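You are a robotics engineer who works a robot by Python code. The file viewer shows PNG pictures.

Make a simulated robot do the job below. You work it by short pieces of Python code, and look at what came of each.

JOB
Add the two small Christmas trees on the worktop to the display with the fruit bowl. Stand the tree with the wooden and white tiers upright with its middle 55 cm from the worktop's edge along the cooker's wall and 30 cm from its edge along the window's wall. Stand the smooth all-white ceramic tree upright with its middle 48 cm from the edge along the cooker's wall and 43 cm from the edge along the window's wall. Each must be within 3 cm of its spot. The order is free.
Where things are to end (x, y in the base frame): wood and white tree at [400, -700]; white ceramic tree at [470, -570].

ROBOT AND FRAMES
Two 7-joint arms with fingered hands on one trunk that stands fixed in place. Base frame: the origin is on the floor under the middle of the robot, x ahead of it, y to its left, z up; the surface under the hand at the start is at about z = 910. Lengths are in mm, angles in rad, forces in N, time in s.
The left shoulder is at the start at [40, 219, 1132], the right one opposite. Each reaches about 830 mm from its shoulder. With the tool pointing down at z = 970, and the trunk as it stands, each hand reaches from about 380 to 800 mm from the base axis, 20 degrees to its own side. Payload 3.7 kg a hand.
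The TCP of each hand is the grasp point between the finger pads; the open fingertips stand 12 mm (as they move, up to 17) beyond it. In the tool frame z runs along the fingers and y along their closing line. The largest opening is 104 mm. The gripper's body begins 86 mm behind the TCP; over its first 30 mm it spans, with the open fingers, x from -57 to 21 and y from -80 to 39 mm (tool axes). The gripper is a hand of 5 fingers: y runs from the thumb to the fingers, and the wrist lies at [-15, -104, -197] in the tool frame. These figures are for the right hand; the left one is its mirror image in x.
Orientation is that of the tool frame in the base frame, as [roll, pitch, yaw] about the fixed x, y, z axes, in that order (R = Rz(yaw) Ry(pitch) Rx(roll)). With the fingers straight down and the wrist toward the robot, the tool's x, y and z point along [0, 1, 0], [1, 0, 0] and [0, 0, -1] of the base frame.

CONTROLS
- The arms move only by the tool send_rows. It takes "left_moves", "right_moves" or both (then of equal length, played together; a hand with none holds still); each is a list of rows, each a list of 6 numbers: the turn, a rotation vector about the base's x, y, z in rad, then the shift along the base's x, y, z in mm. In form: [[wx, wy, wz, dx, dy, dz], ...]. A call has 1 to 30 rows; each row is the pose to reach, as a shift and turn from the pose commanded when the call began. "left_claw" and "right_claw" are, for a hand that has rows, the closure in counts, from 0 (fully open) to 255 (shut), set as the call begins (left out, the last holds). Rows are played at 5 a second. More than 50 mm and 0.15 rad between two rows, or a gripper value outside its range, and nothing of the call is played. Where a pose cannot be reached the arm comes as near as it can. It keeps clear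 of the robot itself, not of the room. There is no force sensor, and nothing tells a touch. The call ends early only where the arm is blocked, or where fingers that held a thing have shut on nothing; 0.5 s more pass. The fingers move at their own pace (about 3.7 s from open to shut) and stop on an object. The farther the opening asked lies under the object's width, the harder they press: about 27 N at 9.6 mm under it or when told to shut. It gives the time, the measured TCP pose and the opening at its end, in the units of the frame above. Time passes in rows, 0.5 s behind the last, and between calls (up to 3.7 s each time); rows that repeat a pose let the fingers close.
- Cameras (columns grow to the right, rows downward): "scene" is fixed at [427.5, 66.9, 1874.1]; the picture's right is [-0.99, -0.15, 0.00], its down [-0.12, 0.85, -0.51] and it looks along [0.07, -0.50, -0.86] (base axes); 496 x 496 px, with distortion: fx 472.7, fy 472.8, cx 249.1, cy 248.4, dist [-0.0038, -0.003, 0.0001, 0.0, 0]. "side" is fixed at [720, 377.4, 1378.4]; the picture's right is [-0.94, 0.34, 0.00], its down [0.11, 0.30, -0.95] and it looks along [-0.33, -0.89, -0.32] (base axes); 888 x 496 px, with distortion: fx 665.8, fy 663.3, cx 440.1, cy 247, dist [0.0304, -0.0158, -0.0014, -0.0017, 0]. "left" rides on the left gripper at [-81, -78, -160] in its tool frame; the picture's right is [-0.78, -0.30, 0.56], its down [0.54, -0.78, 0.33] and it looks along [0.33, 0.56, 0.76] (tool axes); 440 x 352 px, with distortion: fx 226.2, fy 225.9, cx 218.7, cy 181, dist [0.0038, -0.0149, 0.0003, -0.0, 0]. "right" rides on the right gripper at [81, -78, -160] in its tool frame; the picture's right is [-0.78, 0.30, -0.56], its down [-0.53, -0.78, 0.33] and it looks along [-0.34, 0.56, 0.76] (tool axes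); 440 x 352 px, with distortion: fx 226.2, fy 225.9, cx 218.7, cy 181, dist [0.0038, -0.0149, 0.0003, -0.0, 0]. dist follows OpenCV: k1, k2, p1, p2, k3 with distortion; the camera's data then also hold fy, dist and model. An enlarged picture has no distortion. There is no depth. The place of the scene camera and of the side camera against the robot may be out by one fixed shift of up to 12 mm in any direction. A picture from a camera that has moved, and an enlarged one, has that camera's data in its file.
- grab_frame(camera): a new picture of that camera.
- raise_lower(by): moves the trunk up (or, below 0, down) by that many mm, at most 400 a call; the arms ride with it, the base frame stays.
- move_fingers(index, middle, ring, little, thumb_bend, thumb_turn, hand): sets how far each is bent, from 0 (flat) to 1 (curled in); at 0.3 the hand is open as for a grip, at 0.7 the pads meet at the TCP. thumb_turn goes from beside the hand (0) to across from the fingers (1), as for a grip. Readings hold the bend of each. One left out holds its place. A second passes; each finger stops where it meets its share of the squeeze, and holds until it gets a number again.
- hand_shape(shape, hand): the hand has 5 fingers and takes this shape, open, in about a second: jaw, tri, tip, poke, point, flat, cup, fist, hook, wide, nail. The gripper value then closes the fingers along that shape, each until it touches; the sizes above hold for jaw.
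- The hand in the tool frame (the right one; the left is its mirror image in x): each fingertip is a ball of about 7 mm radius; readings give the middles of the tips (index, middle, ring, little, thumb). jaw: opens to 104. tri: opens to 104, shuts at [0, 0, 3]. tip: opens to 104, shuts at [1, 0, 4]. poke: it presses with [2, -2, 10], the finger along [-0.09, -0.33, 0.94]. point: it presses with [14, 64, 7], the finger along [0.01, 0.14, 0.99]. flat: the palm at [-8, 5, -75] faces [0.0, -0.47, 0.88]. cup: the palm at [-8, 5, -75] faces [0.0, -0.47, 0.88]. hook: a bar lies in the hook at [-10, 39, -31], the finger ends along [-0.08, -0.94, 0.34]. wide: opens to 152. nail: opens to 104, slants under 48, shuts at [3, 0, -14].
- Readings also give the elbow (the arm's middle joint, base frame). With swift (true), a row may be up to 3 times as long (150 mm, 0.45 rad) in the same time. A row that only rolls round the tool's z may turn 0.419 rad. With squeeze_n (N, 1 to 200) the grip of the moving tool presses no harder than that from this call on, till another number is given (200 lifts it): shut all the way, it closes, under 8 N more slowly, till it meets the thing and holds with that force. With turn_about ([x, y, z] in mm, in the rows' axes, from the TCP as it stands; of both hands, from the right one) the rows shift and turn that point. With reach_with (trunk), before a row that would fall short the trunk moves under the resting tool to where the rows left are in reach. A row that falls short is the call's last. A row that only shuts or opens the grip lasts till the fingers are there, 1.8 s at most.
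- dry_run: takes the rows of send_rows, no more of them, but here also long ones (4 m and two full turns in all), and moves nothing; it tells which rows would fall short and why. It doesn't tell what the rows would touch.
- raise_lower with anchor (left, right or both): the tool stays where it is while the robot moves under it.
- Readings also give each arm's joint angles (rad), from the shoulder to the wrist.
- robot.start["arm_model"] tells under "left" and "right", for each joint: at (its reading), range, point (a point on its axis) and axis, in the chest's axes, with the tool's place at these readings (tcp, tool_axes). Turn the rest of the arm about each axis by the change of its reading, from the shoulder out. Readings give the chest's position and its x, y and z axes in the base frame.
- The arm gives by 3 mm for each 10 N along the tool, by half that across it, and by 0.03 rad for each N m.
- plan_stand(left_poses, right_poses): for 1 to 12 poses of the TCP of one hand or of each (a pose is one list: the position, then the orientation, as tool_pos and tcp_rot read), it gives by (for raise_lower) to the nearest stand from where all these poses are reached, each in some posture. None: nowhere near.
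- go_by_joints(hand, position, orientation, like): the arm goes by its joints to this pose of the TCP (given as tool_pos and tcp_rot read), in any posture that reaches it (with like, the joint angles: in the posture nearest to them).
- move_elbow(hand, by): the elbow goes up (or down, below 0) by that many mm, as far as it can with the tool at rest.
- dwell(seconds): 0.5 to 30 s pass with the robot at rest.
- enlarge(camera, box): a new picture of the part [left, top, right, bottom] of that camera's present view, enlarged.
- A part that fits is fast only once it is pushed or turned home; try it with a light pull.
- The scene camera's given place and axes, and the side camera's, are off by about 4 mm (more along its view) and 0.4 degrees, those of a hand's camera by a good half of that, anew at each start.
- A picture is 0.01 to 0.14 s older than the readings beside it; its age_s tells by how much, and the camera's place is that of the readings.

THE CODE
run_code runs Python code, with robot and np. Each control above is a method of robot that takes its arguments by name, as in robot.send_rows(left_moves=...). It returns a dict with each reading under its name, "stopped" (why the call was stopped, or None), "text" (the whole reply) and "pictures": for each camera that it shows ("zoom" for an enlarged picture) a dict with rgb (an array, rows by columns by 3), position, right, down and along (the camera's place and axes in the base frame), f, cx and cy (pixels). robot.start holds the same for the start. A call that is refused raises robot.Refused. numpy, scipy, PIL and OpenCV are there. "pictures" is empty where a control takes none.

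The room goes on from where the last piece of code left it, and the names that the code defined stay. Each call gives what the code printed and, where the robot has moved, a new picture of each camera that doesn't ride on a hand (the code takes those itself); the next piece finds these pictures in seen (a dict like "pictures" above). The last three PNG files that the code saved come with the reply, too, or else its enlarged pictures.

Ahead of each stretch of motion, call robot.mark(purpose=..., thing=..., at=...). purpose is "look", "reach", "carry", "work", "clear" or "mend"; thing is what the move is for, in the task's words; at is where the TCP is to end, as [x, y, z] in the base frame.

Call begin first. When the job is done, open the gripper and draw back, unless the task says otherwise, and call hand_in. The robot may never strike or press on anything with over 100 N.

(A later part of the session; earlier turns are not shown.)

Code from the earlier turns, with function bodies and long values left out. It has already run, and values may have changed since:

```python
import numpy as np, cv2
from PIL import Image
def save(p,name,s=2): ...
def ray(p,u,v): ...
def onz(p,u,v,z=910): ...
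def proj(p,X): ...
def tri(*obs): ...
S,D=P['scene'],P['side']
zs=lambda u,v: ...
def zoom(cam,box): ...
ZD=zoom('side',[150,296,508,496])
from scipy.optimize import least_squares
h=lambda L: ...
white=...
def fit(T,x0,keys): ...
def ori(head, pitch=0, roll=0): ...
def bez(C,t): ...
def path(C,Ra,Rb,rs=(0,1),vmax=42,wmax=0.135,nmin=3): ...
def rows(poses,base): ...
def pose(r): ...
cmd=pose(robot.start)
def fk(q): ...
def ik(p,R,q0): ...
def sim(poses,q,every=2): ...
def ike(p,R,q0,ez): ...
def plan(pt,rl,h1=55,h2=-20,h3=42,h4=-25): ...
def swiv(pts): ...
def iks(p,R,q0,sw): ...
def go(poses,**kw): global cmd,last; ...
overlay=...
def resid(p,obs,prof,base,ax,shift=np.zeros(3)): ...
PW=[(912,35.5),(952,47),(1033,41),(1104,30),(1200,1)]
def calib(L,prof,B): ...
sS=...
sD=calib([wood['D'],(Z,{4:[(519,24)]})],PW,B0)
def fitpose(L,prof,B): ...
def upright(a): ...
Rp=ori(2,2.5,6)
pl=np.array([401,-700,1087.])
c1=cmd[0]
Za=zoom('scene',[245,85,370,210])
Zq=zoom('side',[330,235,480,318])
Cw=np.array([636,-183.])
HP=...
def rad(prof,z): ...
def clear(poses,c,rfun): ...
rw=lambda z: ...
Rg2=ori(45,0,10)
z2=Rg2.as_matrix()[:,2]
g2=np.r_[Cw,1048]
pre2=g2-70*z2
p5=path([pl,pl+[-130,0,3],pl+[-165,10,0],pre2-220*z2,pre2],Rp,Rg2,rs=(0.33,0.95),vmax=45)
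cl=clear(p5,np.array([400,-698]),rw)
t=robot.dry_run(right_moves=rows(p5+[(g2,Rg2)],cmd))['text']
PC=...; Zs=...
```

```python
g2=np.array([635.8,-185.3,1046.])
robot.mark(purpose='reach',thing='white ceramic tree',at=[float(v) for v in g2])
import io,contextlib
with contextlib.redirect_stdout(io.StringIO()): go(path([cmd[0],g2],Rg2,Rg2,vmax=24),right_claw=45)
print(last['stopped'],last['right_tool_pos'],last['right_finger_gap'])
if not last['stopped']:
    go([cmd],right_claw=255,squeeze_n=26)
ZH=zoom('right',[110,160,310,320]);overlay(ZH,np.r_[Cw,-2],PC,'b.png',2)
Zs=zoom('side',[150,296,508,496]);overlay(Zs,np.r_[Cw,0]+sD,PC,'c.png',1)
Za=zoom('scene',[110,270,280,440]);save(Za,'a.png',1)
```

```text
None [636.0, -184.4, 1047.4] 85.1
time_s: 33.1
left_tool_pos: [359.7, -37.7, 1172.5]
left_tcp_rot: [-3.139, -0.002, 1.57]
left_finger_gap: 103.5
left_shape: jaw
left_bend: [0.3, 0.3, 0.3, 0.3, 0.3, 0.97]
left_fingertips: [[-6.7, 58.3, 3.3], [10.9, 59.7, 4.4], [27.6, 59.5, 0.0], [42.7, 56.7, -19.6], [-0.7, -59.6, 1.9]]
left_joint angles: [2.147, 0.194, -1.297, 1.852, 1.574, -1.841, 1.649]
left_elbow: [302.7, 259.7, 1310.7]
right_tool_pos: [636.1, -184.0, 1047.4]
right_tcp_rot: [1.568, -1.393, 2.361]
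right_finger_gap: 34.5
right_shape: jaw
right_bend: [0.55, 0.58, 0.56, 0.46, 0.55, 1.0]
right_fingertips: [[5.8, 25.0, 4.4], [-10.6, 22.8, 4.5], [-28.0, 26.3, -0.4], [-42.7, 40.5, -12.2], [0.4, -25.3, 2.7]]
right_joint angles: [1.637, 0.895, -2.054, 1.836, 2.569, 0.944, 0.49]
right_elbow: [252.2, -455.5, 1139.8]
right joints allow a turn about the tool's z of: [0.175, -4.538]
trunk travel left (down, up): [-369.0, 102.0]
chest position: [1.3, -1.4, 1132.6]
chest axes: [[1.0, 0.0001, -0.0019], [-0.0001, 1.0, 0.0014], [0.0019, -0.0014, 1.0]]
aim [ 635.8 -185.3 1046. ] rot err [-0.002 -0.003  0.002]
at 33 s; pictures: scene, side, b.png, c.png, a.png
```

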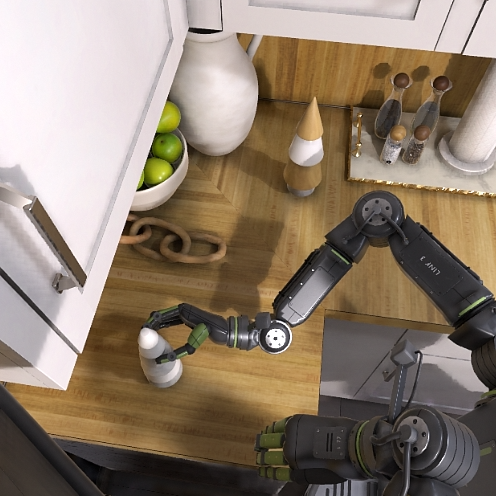

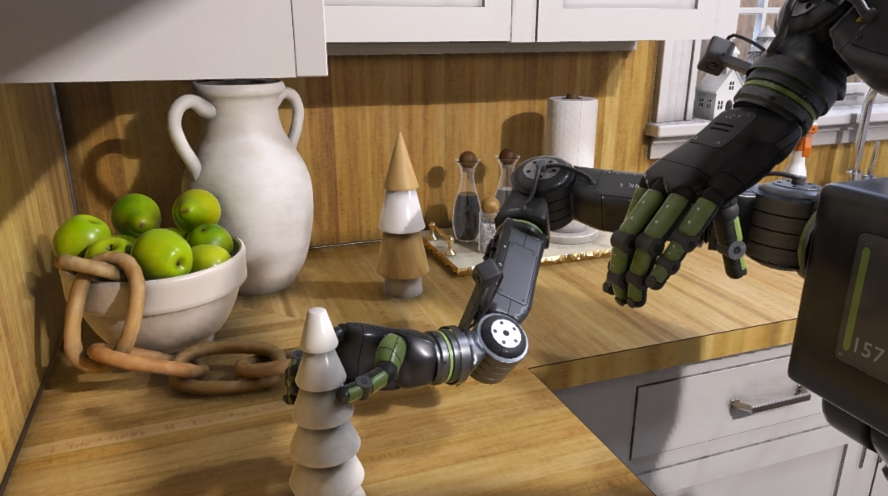

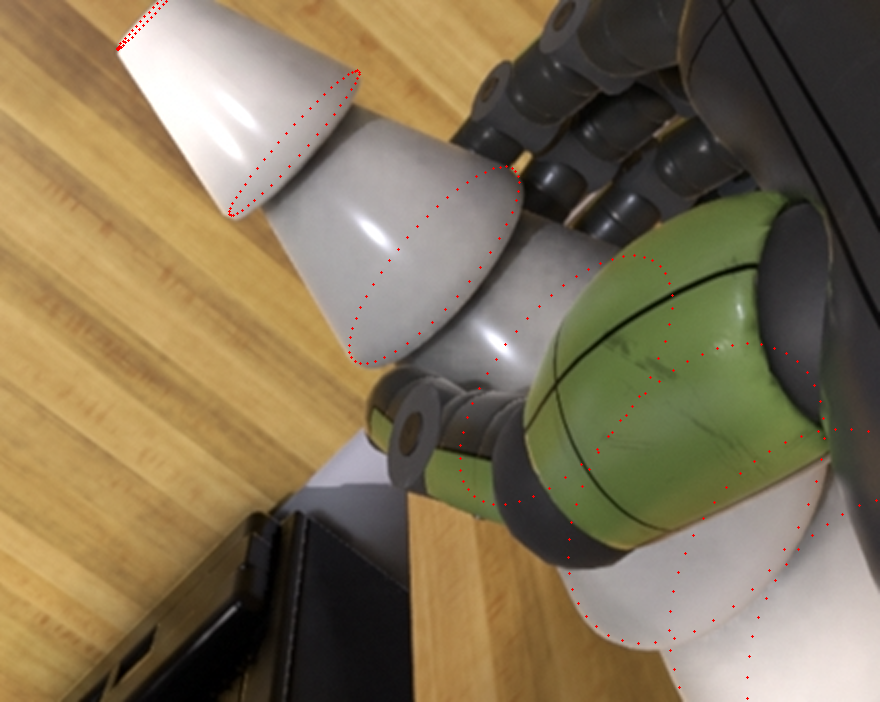

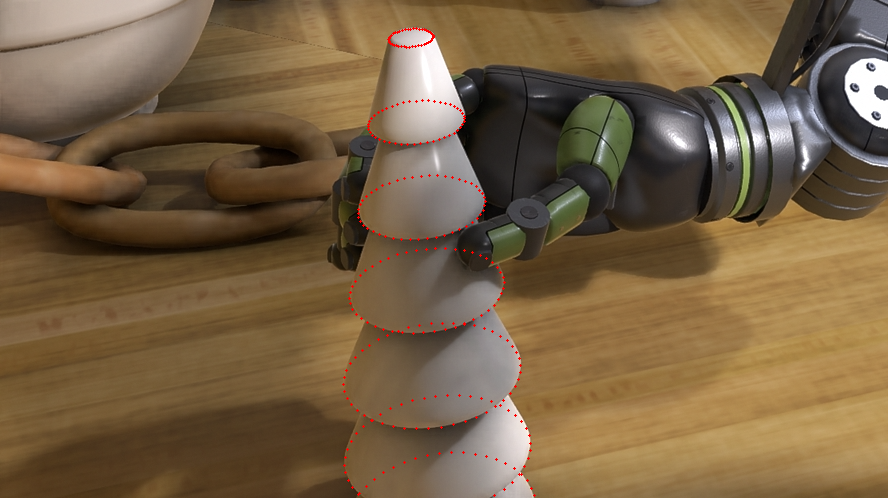

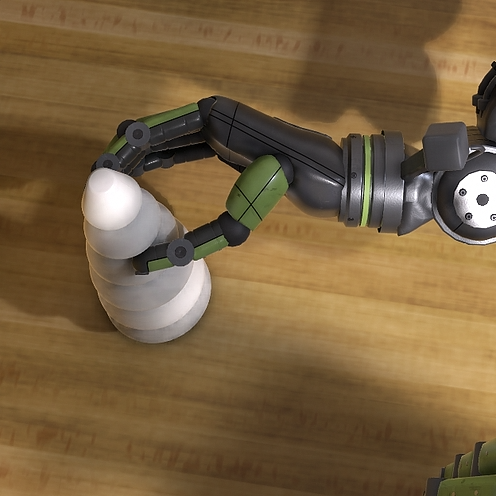

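```python
G2=pose(last)
robot.mark(purpose='carry',thing='white ceramic tree',at=[470,-570,1046])
go(path([g2,g2+[0,0,18],g2+[-8,-10,26]],Rg2,Rg2,vmax=16))
d=pose(last)[0]-G2[0]
ZH=zoom('right',[110,140,350,332]);overlay(ZH,np.r_[Cw,-2]+d,PC,'b.png',2)
Zs=zoom('side',[150,276,508,496]);overlay(Zs,np.r_[Cw,0]+sD+d,PC,'c.png',1)
Za=zoom('scene',[110,270,280,440]);overlay(Za,np.r_[Cw,0]+sS+d,PC,'a.png',1)
```

```text
time_s: 34.4
left_tool_pos: [360.0, -38.1, 1172.4]
left_tcp_rot: [-3.139, -0.002, 1.57]
left_finger_gap: 103.5
left_shape: jaw
left_bend: [0.3, 0.3, 0.3, 0.3, 0.3, 0.97]
left_fingertips: [[-6.7, 58.3, 3.3], [10.9, 59.7, 4.4], [27.6, 59.5, 0.0], [42.7, 56.7, -19.6], [-0.7, -59.6, 1.9]]
left_joint angles: [2.147, 0.194, -1.295, 1.852, 1.576, -1.841, 1.649]
left_elbow: [302.7, 259.7, 1310.7]
right_tool_pos: [627.7, -195.7, 1073.4]
right_tcp_rot: [1.578, -1.395, 2.351]
right_finger_gap: 30.9
right_shape: jaw
right_bend: [0.57, 0.59, 0.57, 0.46, 0.58, 1.0]
right_fingertips: [[6.2, 24.0, 3.8], [-11.0, 20.9, 4.4], [-26.2, 23.4, -0.4], [-43.0, 40.5, -12.2], [-2.0, -24.8, 2.7]]
right_joint angles: [1.698, 0.958, -2.042, 1.897, 2.625, 0.902, 0.435]
right_elbow: [235.5, -468.2, 1150.0]
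right joints allow a turn about the tool's z of: [0.175, -4.712]
trunk travel left (down, up): [-369.0, 102.0]
chest position: [3.4, -2.5, 1133.2]
chest axes: [[1.0, 0.0, -0.0024], [0.0, 1.0, 0.0017], [0.0024, -0.0017, 1.0]]
aim [ 627.8 -195.3 1072. ] rot err [-0.002 -0.     0.002]
at 34 s; pictures: scene, side, b.png, c.png, a.png
```

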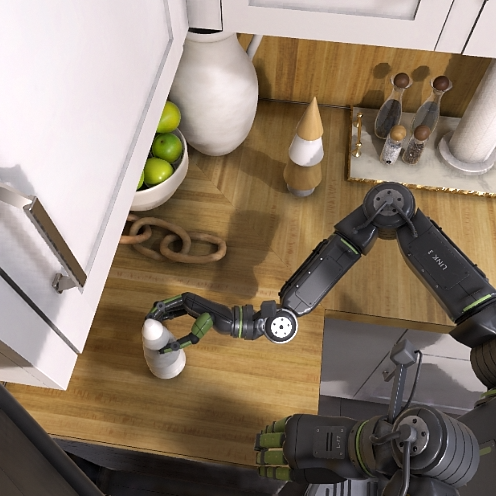

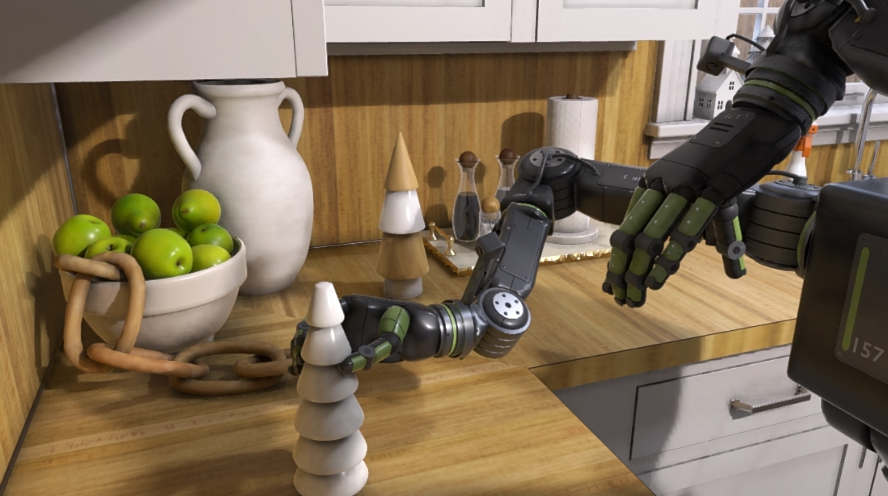

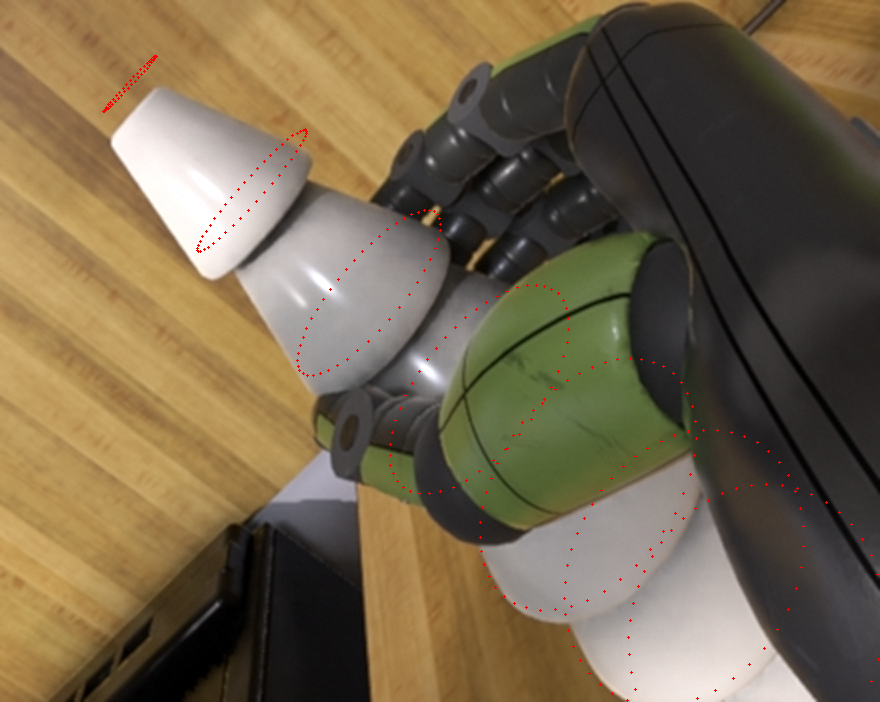

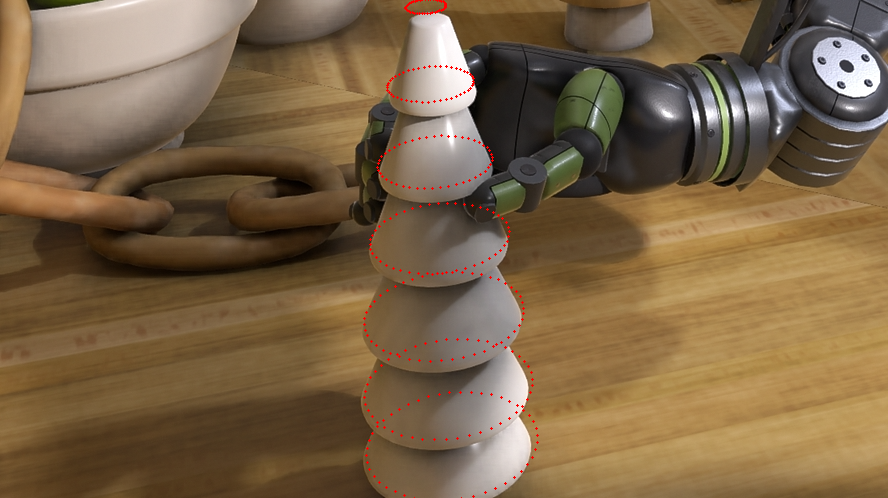

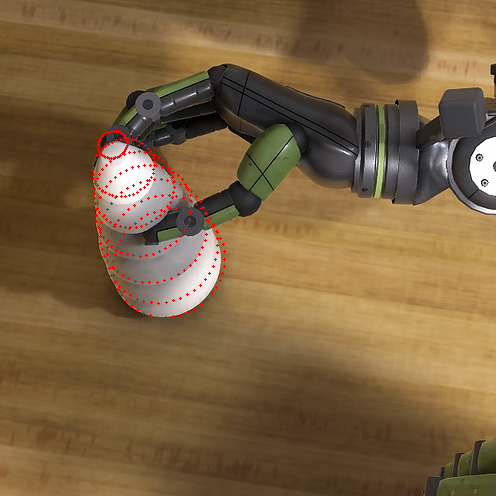

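```python
bt2=cmd[1].inv().apply(np.r_[Cw,910]+d+[2,-1,-5]-cmd[0])
c0=cmd[0];WW=np.array([400,-698])
rc=lambda z:np.interp(z,[910,980,1020,1055,1090,1123],[38,35,30,24,18,8])
for hd in (-8,-15,-22):
    Rp2=ori(hd,0,9);pl2=np.array([470,-570,910.])-Rp2.apply(bt2);end=pl2+[0,0,12]
    p7=path([c0,c0+[-95,-110,8],end+[0,150,14],end],cmd[1],Rp2,vmax=34,wmax=0.1)
    zp=Rp2.as_matrix()[:,2]
    p8=path([pl2,pl2-70*zp,pl2-115*zp+[0,8,15]],Rp2,Rp2,vmax=20)
    print(hd,pl2.round(1),'chain',min(np.hypot(*(p[:2]-[592,-490])) for p,R in p7)-40-38,'wood',clear(p7,WW,rw).min(),clear(p8,WW,rw),'white',clear(p8,np.array([470,-570]),rc))
    for p,R in (p7[6],p7[9],p7[-1],p8[-1]):
        o=[]
        for sw in (-0.4,-0.15,0.1,0.35,0.6):
            q=iks(p,R,np.array([1.2,1.6,-1.4,2.2,2.7,0.9,0.1]),sw)
            o.append('z%4.0f q5 %.2f q6 %.2f'%(fk(q)[2][3][2],q[4],q[5]))
        print('  q4 %.2f'%q[3],' | '.join(o),fk(q)[2][5].round())
    print(robot.dry_run(right_moves=rows(p7+[(pl2,Rp2)]+p8,cmd))['text'])
```

```text
-8 [ 468.9 -570.8 1051. ] chain 37.354527823793816 wood 22.0 [21. 22. 22. 24. 28. 36. 45. 52. 56.] white [22. 25. 32. 43. 55. 68. 80. 88. 92.]
  q4 2.26 z 981 q5 2.75 q6 0.96 | z1042 q5 2.70 q6 1.06 | z1106 q5 2.69 q6 1.16 | z1168 q5 2.70 q6 1.26 | z1224 q5 2.73 q6 1.36 [ 298. -331. 1044.]
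  q4 2.26 z 980 q5 2.73 q6 1.01 | z1041 q5 2.70 q6 1.10 | z1104 q5 2.69 q6 1.20 | z1165 q5 2.72 q6 1.30 | z1221 q5 2.76 q6 1.40 [ 276. -375. 1040.]
  q4 2.05 z 983 q5 2.70 q6 1.02 | z1040 q5 2.71 q6 1.11 | z1100 q5 2.74 q6 1.20 | z1158 q5 2.78 q6 1.28 | z1211 q5 2.84 q6 1.36 [ 288. -444. 1032.]
  q4 2.39 z 973 q5 2.71 q6 0.94 | z1035 q5 2.64 q6 1.05 | z1098 q5 2.61 q6 1.16 | z1160 q5 2.60 q6 1.29 | z1217 q5 2.63 q6 1.41 [ 174. -420. 1035.]
every row is in reach
right fingertips at the last pose, as now bent (base frame): [[355.0, -569.0, 1076.0], [355.0, -568.0, 1059.0], [351.0, -573.0, 1044.0], [336.0, -590.0, 1031.0], [361.0, -522.0, 1062.0]]
-15 [ 468.8 -570.6 1051. ] chain 37.45657725398608 wood 28.0 [27. 27. 29. 32. 39. 49. 60. 68. 72.] white [22. 25. 32. 44. 55. 69. 81. 89. 93.]
  q4 2.28 z 981 q5 2.72 q6 1.07 | z1042 q5 2.70 q6 1.17 | z1106 q5 2.71 q6 1.26 | z1168 q5 2.74 q6 1.36 | z1224 q5 2.79 q6 1.45 [ 300. -318. 1043.]
  q4 2.27 z 980 q5 2.69 q6 1.16 | z1041 q5 2.70 q6 1.26 | z1104 q5 2.73 q6 1.36 | z1165 q5 2.78 q6 1.45 | z1222 q5 2.85 q6 1.52 [ 283. -357. 1040.]
  q4 2.06 z 983 q5 2.66 q6 1.22 | z1040 q5 2.72 q6 1.31 | z1100 q5 2.79 q6 1.40 | z1158 q5 2.87 q6 1.47 | z1211 q5 2.97 q6 1.51 [ 304. -422. 1032.]
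  q4 2.44 z 972 q5 2.62 q6 1.23 | z1033 q5 2.62 q6 1.35 | z1097 q5 2.65 q6 1.47 | z1159 q5 2.71 q6 1.58 | z1216 q5 2.78 q6 1.67 [ 193. -384. 1035.]
every row is in reach
right fingertips at the last pose, as now bent (base frame): [[355.0, -555.0, 1076.0], [355.0, -555.0, 1059.0], [350.0, -559.0, 1044.0], [334.0, -573.0, 1031.0], [367.0, -509.0, 1062.0]]
-22 [ 468.7 -570.5 1051. ] chain 37.5476545198749 wood 31.0 [30. 32. 34. 41. 50. 62. 74. 83. 87.] white [22. 25. 32. 44. 56. 69. 82. 90. 94.]
  q4 2.28 z 981 q5 2.69 q6 1.17 | z1042 q5 2.70 q6 1.27 | z1105 q5 2.73 q6 1.37 | z1167 q5 2.79 q6 1.46 | z1224 q5 2.86 q6 1.53 [ 302. -306. 1043.]
  q4 2.27 z 980 q5 2.65 q6 1.31 | z1040 q5 2.70 q6 1.42 | z1104 q5 2.76 q6 1.51 | z1165 q5 2.85 q6 1.59 | z1222 q5 2.95 q6 1.65 [ 292. -340. 1040.]
  q4 2.04 z 983 q5 2.63 q6 1.41 | z1040 q5 2.72 q6 1.51 | z1100 q5 2.84 q6 1.58 | z1158 q5 2.96 q6 1.64 | z1211 q5 3.10 q6 1.66 [ 324. -403. 1032.]
  q4 2.46 z 972 q5 2.54 q6 1.53 | z1033 q5 2.61 q6 1.66 | z1097 q5 2.70 q6 1.77 | z1159 q5 2.82 q6 1.86 | z1216 q5 2.96 q6 1.92 [ 217. -352. 1035.]
every row is in reach
right fingertips at the last pose, as now bent (base frame): [[357.0, -541.0, 1076.0], [357.0, -541.0, 1059.0], [351.0, -544.0, 1044.0], [333.0, -557.0, 1031.0], [374.0, -497.0, 1062.0]]
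at 34 s; pictures: scene, side
```

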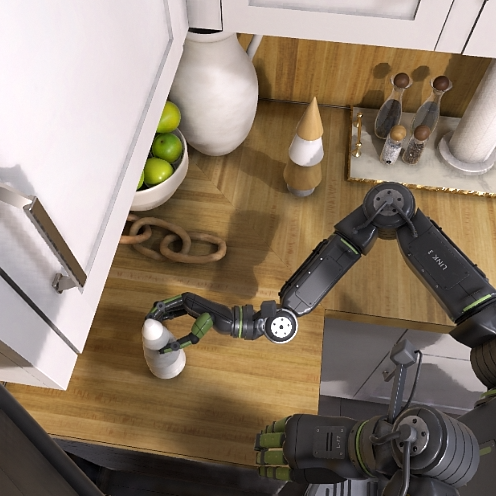

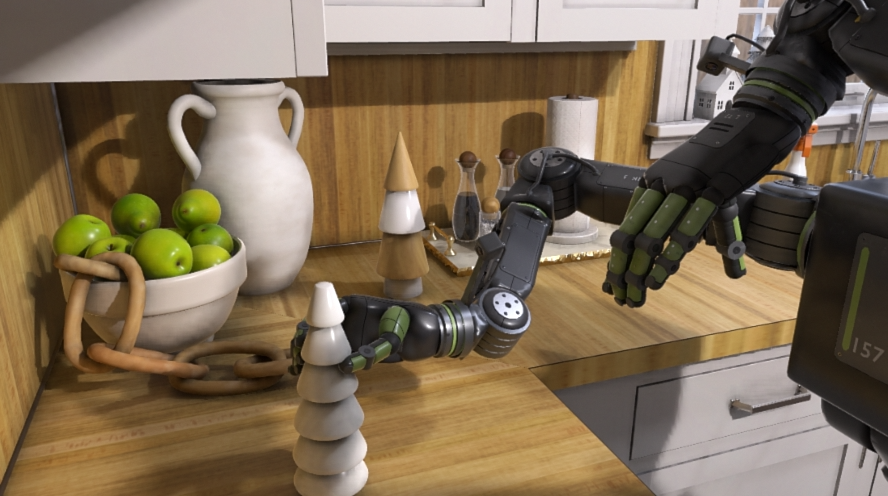

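```python
Rp2=ori(-10,0,9);pl2=np.array([470,-570,910.])-Rp2.apply(bt2);end=pl2+[0,0,12]
p7=path([c0,c0+[-95,-110,8],end+[0,150,14],end],cmd[1],Rp2,vmax=34,wmax=0.1)
t=robot.dry_run(right_moves=rows(p7+[(pl2,Rp2)],cmd))['text'];print(t)
if t.startswith('every row'):
    robot.mark(purpose='carry',thing='white ceramic tree',at=[float(v) for v in pl2])
    go(p7)
    bb=pose(last)[0]+cmd[1].apply(bt2)-[0,0,911.4]
    ZH=zoom('right',[110,140,350,332]);overlay(ZH,bb+[0,0,-2],PC,'a.png',2)
    Zs=zoom('side',[230,170,570,360]);overlay(Zs,bb+sD,PC,'b.png',1)
    Za=zoom('scene',[215,130,340,255]);overlay(Za,bb+sS,PC,'c.png',1)
```

```text
every row is in reach
right fingertips at the last pose, as now bent (base frame): [[469.0, -593.0, 1061.0], [469.0, -592.0, 1044.0], [464.0, -597.0, 1029.0], [449.0, -613.0, 1016.0], [476.0, -546.0, 1047.0]]
time_s: 38.4
left_tool_pos: [359.9, -38.0, 1172.4]
left_tcp_rot: [-3.139, -0.002, 1.57]
left_finger_gap: 103.5
left_shape: jaw
left_bend: [0.3, 0.3, 0.3, 0.3, 0.3, 0.97]
left_fingertips: [[-6.7, 58.3, 3.3], [10.9, 59.7, 4.4], [27.6, 59.5, 0.0], [42.7, 56.7, -19.6], [-0.7, -59.6, 1.9]]
left_joint angles: [2.147, 0.197, -1.295, 1.848, 1.576, -1.841, 1.642]
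left_elbow: [300.7, 259.8, 1308.9]
right_tool_pos: [467.6, -569.1, 1063.2]
right_tcp_rot: [1.593, -1.414, 1.376]
right_finger_gap: 30.6
right_shape: jaw
right_bend: [0.57, 0.59, 0.58, 0.46, 0.56, 1.0]
right_fingertips: [[6.2, 24.0, 3.8], [-11.0, 20.9, 4.4], [-28.2, 23.8, -0.3], [-43.0, 40.5, -12.2], [0.6, -25.4, 2.9]]
right_joint angles: [1.74, 1.667, -2.072, 2.084, 2.777, 1.3, 0.188]
right_elbow: [28.3, -538.2, 1119.1]
right joints allow a turn about the tool's z of: [0.0, -5.585]
trunk travel left (down, up): [-369.0, 102.0]
chest position: [1.9, -3.3, 1130.4]
chest axes: [[1.0, 0.0, -0.0012], [0.0, 1.0, 0.0027], [0.0012, -0.0027, 1.0]]
aim [ 468.9 -570.7 1063. ] rot err [0.001 0.003 0.002]
at 38 s; pictures: scene, side, a.png, b.png, c.png
```

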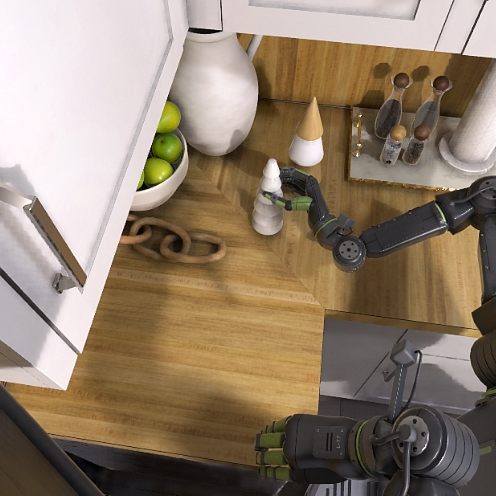

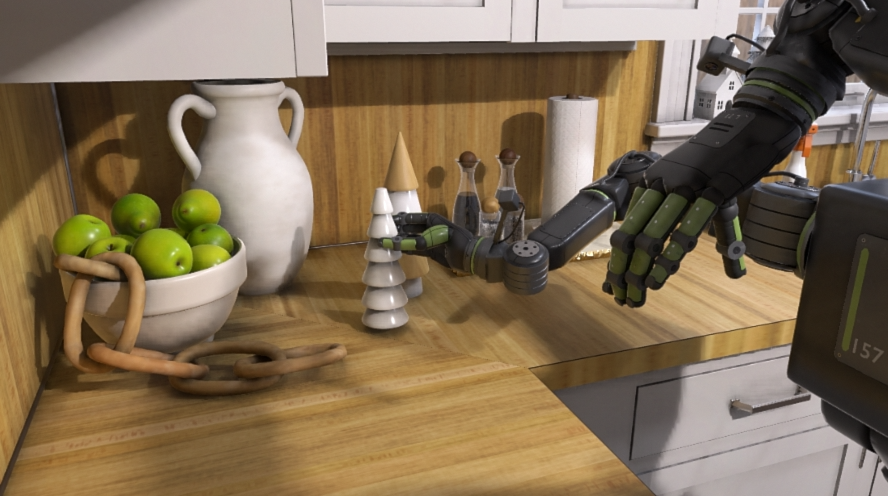

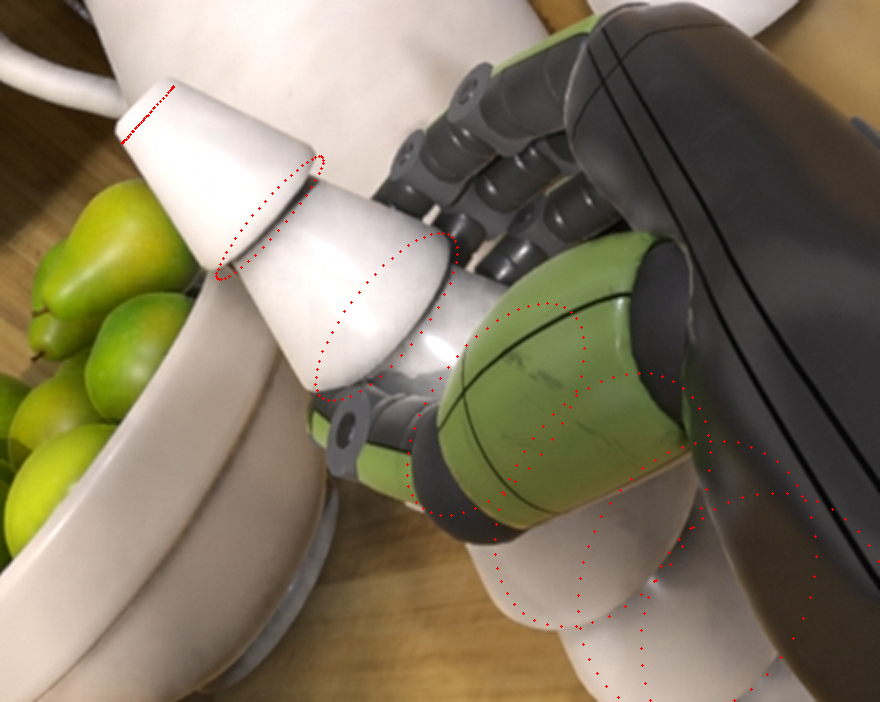

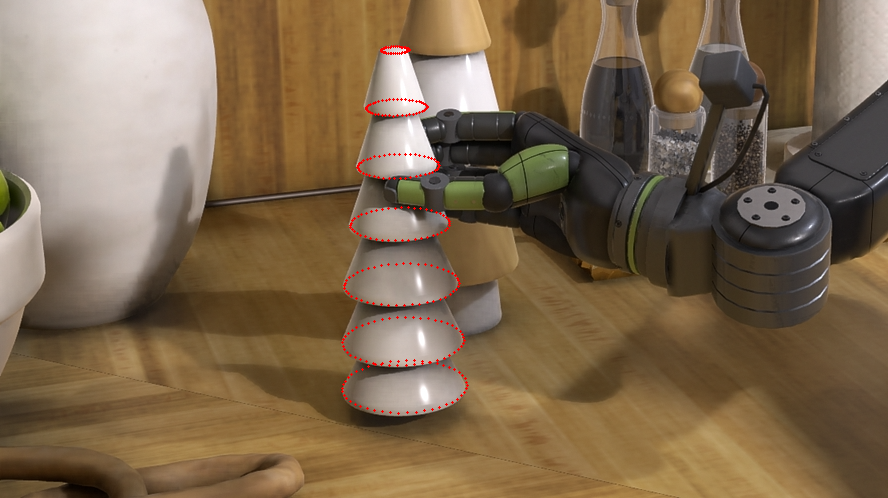

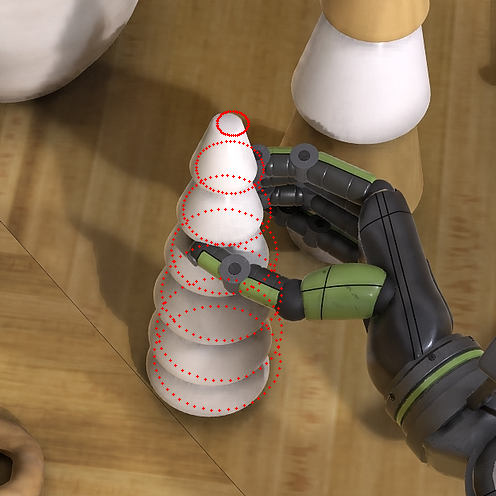

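```python
pl2=np.array([468.5,-571,1048.5]);c1=cmd[0]
robot.mark(purpose='carry',thing='white ceramic tree',at=[float(v) for v in pl2])
go([(c1+(pl2-c1)*f,Rp2) for f in (0.35,0.68,0.88,1)])
Zs=zoom('side',[230,170,570,360]);overlay(Zs,np.array([469,-569,-1])+sD,PC,'b.png',1)
Zq=zoom('side',[310,270,460,353]);save(Zq,'a.png',1)
```

```text
time_s: 39.5
left_tool_pos: [359.5, -37.4, 1172.5]
left_tcp_rot: [-3.139, -0.002, 1.57]
left_finger_gap: 103.5
left_shape: jaw
left_bend: [0.3, 0.3, 0.3, 0.3, 0.3, 0.97]
left_fingertips: [[-6.7, 58.3, 3.3], [10.9, 59.7, 4.4], [27.6, 59.5, 0.0], [42.7, 56.7, -19.6], [-0.7, -59.6, 1.9]]
left_joint angles: [2.147, 0.197, -1.295, 1.848, 1.576, -1.841, 1.642]
left_elbow: [299.8, 260.8, 1306.6]
right_tool_pos: [468.6, -568.6, 1051.0]
right_tcp_rot: [1.574, -1.411, 1.395]
right_finger_gap: 30.5
right_shape: jaw
right_bend: [0.57, 0.6, 0.58, 0.46, 0.56, 1.0]
right_fingertips: [[6.2, 24.0, 3.8], [-11.0, 20.9, 4.4], [-28.2, 23.8, -0.3], [-43.0, 40.5, -12.2], [0.6, -25.4, 2.9]]
right_joint angles: [1.714, 1.648, -2.094, 2.066, 2.747, 1.318, 0.237]
right_elbow: [34.3, -536.5, 1120.5]
right joints allow a turn about the tool's z of: [0.0, -5.411]
trunk travel left (down, up): [-369.0, 102.0]
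chest position: [0.1, -1.5, 1130.2]
chest axes: [[1.0, 0.0, -0.0009], [0.0, 1.0, 0.002], [0.0009, -0.002, 1.0]]
aim [ 468.5 -571.  1048.5] rot err [-0.003  0.001  0.002]
at 39 s; pictures: scene, side, b.png, a.png
```

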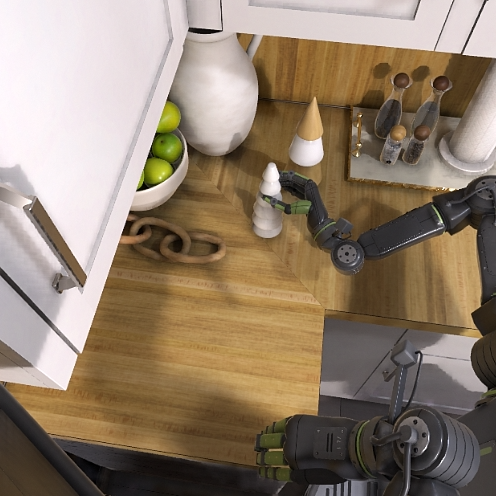

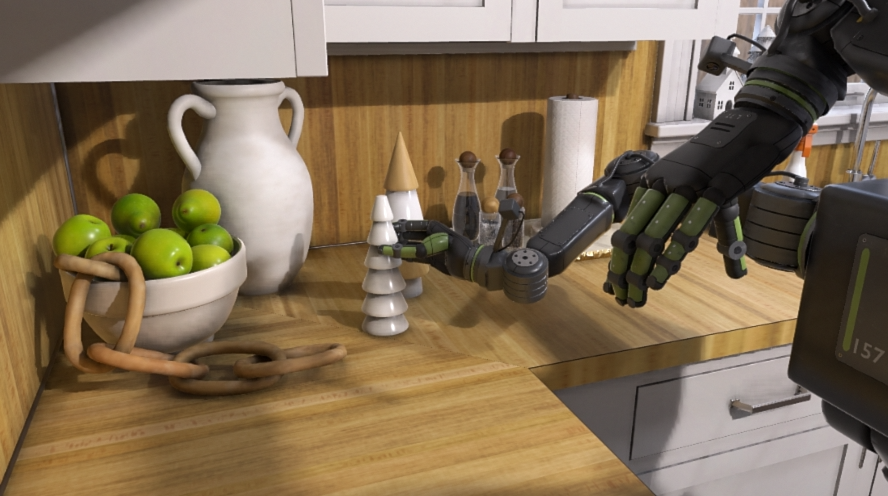

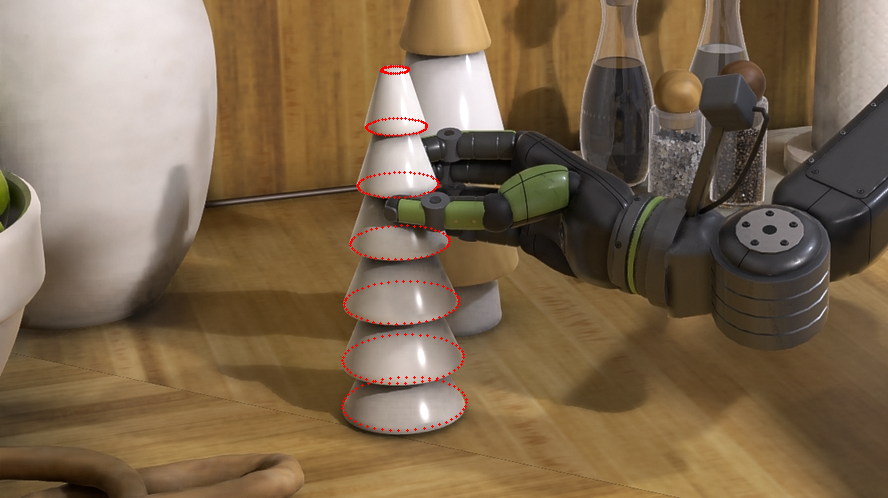

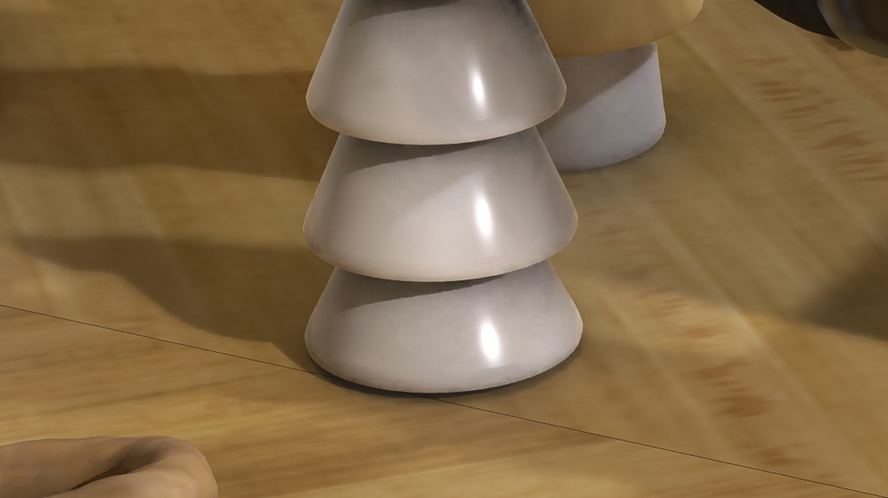

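```python
zp=Rp2.as_matrix()[:,2]
Re=ori(8,0,9);fin=pl2-135*zp+[0,15,45]
p8=path([pl2,pl2-95*zp,fin],Rp2,Re,rs=(0.45,1),vmax=28)
c1_,c2_=clear(p8,WW,rw),clear(p8,np.array([470,-569]),rc);print(c1_,c2_)
t=robot.dry_run(right_moves=rows(p8,cmd))['text'];print(t)
robot.mark(purpose='clear',thing='white ceramic tree',at=[float(v) for v in fin])
with contextlib.redirect_stdout(io.StringIO()): go([cmd],right_claw=25)
print(last['stopped'],last['right_finger_gap'],last['right_fingertips'])
if t.startswith('every row') and min(c1_.min(),c2_.min())>15 and last['right_finger_gap']>75:
    go(p8,right_claw=0)
Zs=zoom('side',[170,115,600,355]);save(Zs,'a.png',1)
Za=zoom('scene',[205,85,365,245]);save(Za,'b.png',1)
H=robot.grab_frame(camera='right')['pictures']['right'];overlay(H,[470,-570,-2],PC,'c.png')
```

```text
[23. 23. 26. 34. 47. 61. 70. 75.] [21. 26. 42. 61. 75. 86. 93. 96.]
every row is in reach
right fingertips at the last pose, as now bent (base frame): [[342.0, -553.0, 1104.0], [342.0, -553.0, 1087.0], [339.0, -559.0, 1070.0], [330.0, -579.0, 1058.0], [335.0, -505.0, 1091.0]]
None 94.7 [[6.6, 54.3, 3.9], [-11.1, 54.1, 4.5], [-28.6, 54.1, 1.4], [-42.5, 56.9, -17.4], [-0.2, -55.0, 3.0]]
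time_s: 43.7
left_tool_pos: [358.1, -39.8, 1172.0]
left_tcp_rot: [-3.141, -0.002, 1.57]
left_finger_gap: 103.5
left_shape: jaw
left_bend: [0.3, 0.3, 0.3, 0.3, 0.3, 0.97]
left_fingertips: [[-6.7, 58.3, 3.3], [10.9, 59.7, 4.4], [27.6, 59.5, 0.0], [42.7, 56.7, -19.6], [-0.7, -59.6, 1.9]]
left_joint angles: [2.145, 0.195, -1.295, 1.848, 1.574, -1.84, 1.644]
left_elbow: [299.9, 262.9, 1308.0]
right_tool_pos: [334.9, -532.0, 1094.7]
right_tcp_rot: [1.586, -1.417, 1.697]
right_finger_gap: 102.1
right_shape: jaw
right_bend: [0.3, 0.3, 0.3, 0.3, 0.3, 0.97]
right_fingertips: [[5.7, 59.1, 2.8], [-10.7, 58.7, 4.1], [-27.7, 59.4, 1.4], [-42.8, 57.3, -19.1], [0.5, -59.4, 2.6]]
right_joint angles: [1.628, 2.33, -1.88, 2.393, 2.543, 0.632, 0.265]
right_elbow: [-164.4, -461.3, 1114.5]
right joints allow a turn about the tool's z of: [2.793, -6.283]
trunk travel left (down, up): [-369.0, 102.0]
chest position: [-1.0, -2.7, 1131.5]
chest axes: [[1.0, 0.0, 0.0002], [0.0, 1.0, 0.0021], [-0.0002, -0.0021, 1.0]]
aim [ 335.6 -532.6 1093.5] rot err [0.003 0.003 0.002]
at 44 s; pictures: scene, side, a.png, b.png, c.png
```

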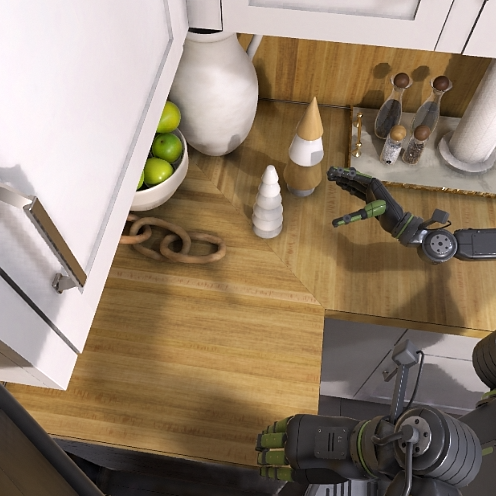

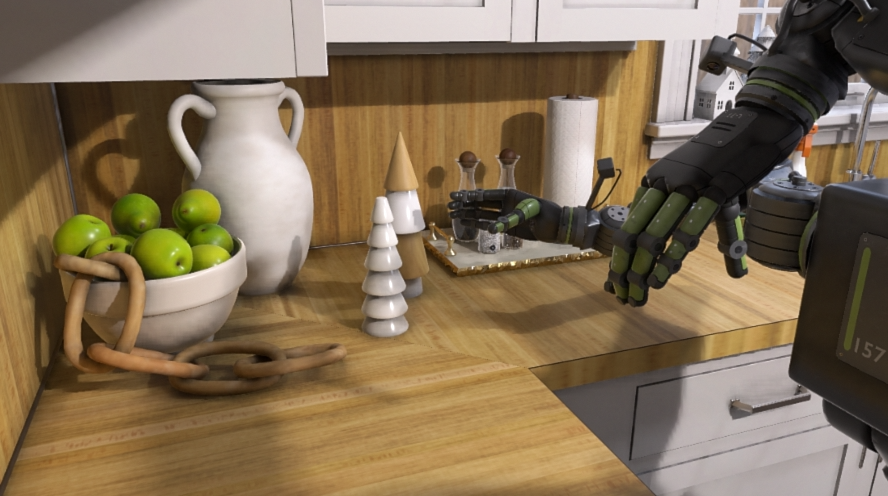

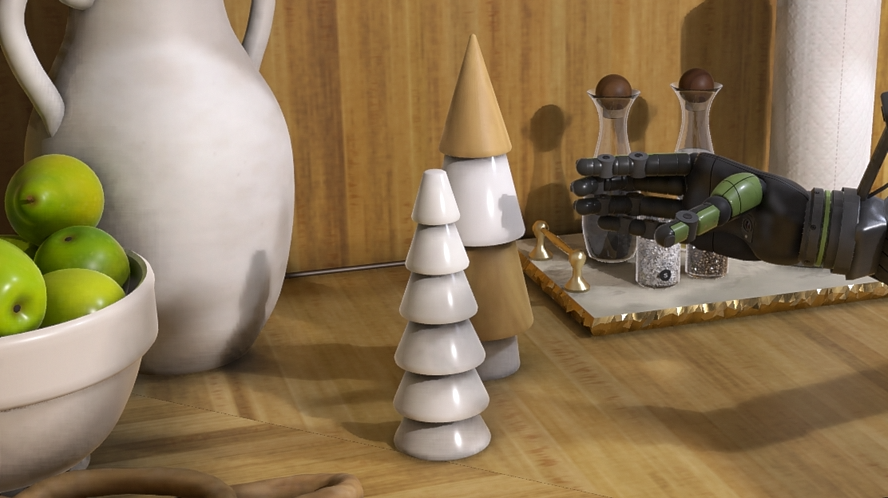

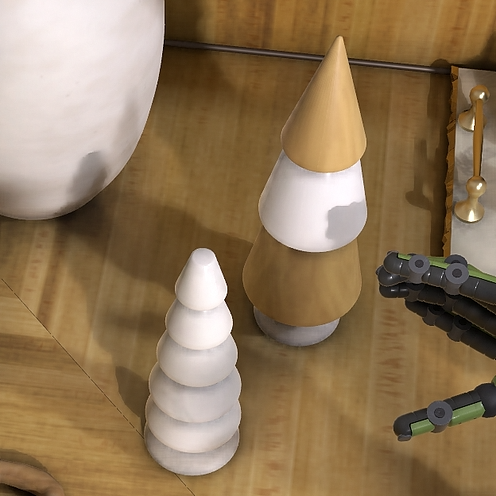

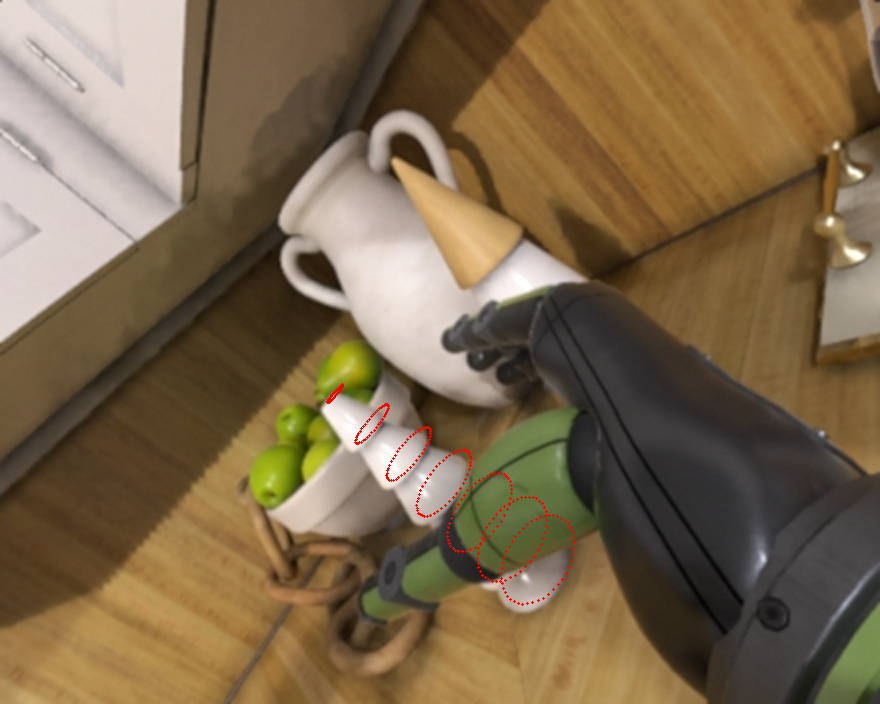

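```python
w=tri((Zs,473,34),(Za,340,37),(H,195.5,78));c=tri((Zs,435,172),(Za,203,256),(H,165,198.5))
print('wood',w,np.hypot(*(w[0][:2]-[400,-700])).round(1));print('white',c,np.hypot(*(c[0][:2]-[470,-570])).round(1))
df=np.abs(cv2.GaussianBlur(np.asarray(seen['side']['rgb']).astype(np.float32),(3,3),0)-cv2.GaussianBlur(np.asarray(D['rgb']).astype(np.float32),(3,3),0))
Image.fromarray(np.clip(df*2,0,255).astype(np.uint8)).save('d.png')
```

```text
wood (array([ 401.5, -700.6, 1201.1]), [4.4, 4.2, 2.3]) 1.6
white (array([ 472.2, -567.3, 1124.1]), [4.4, 5.0, 3.0]) 3.5
at 44 s; pictures: d.png
```

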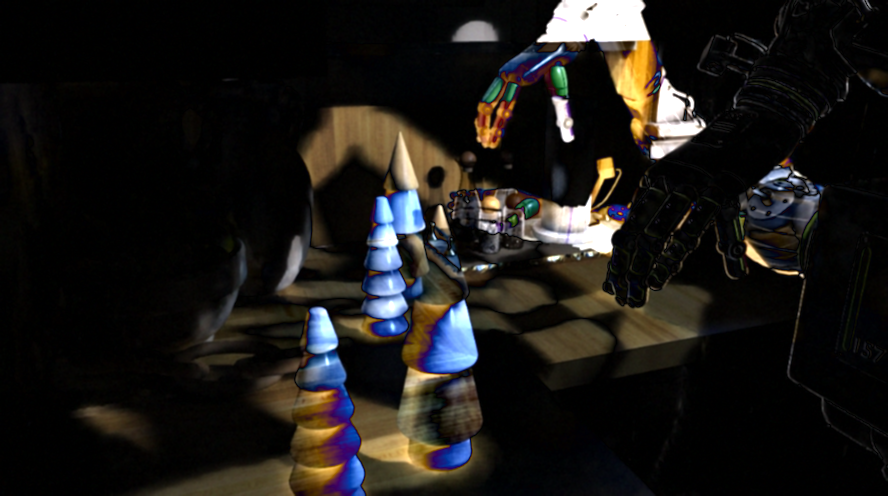

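Request:
hand_in()

```text
Handed in.
```

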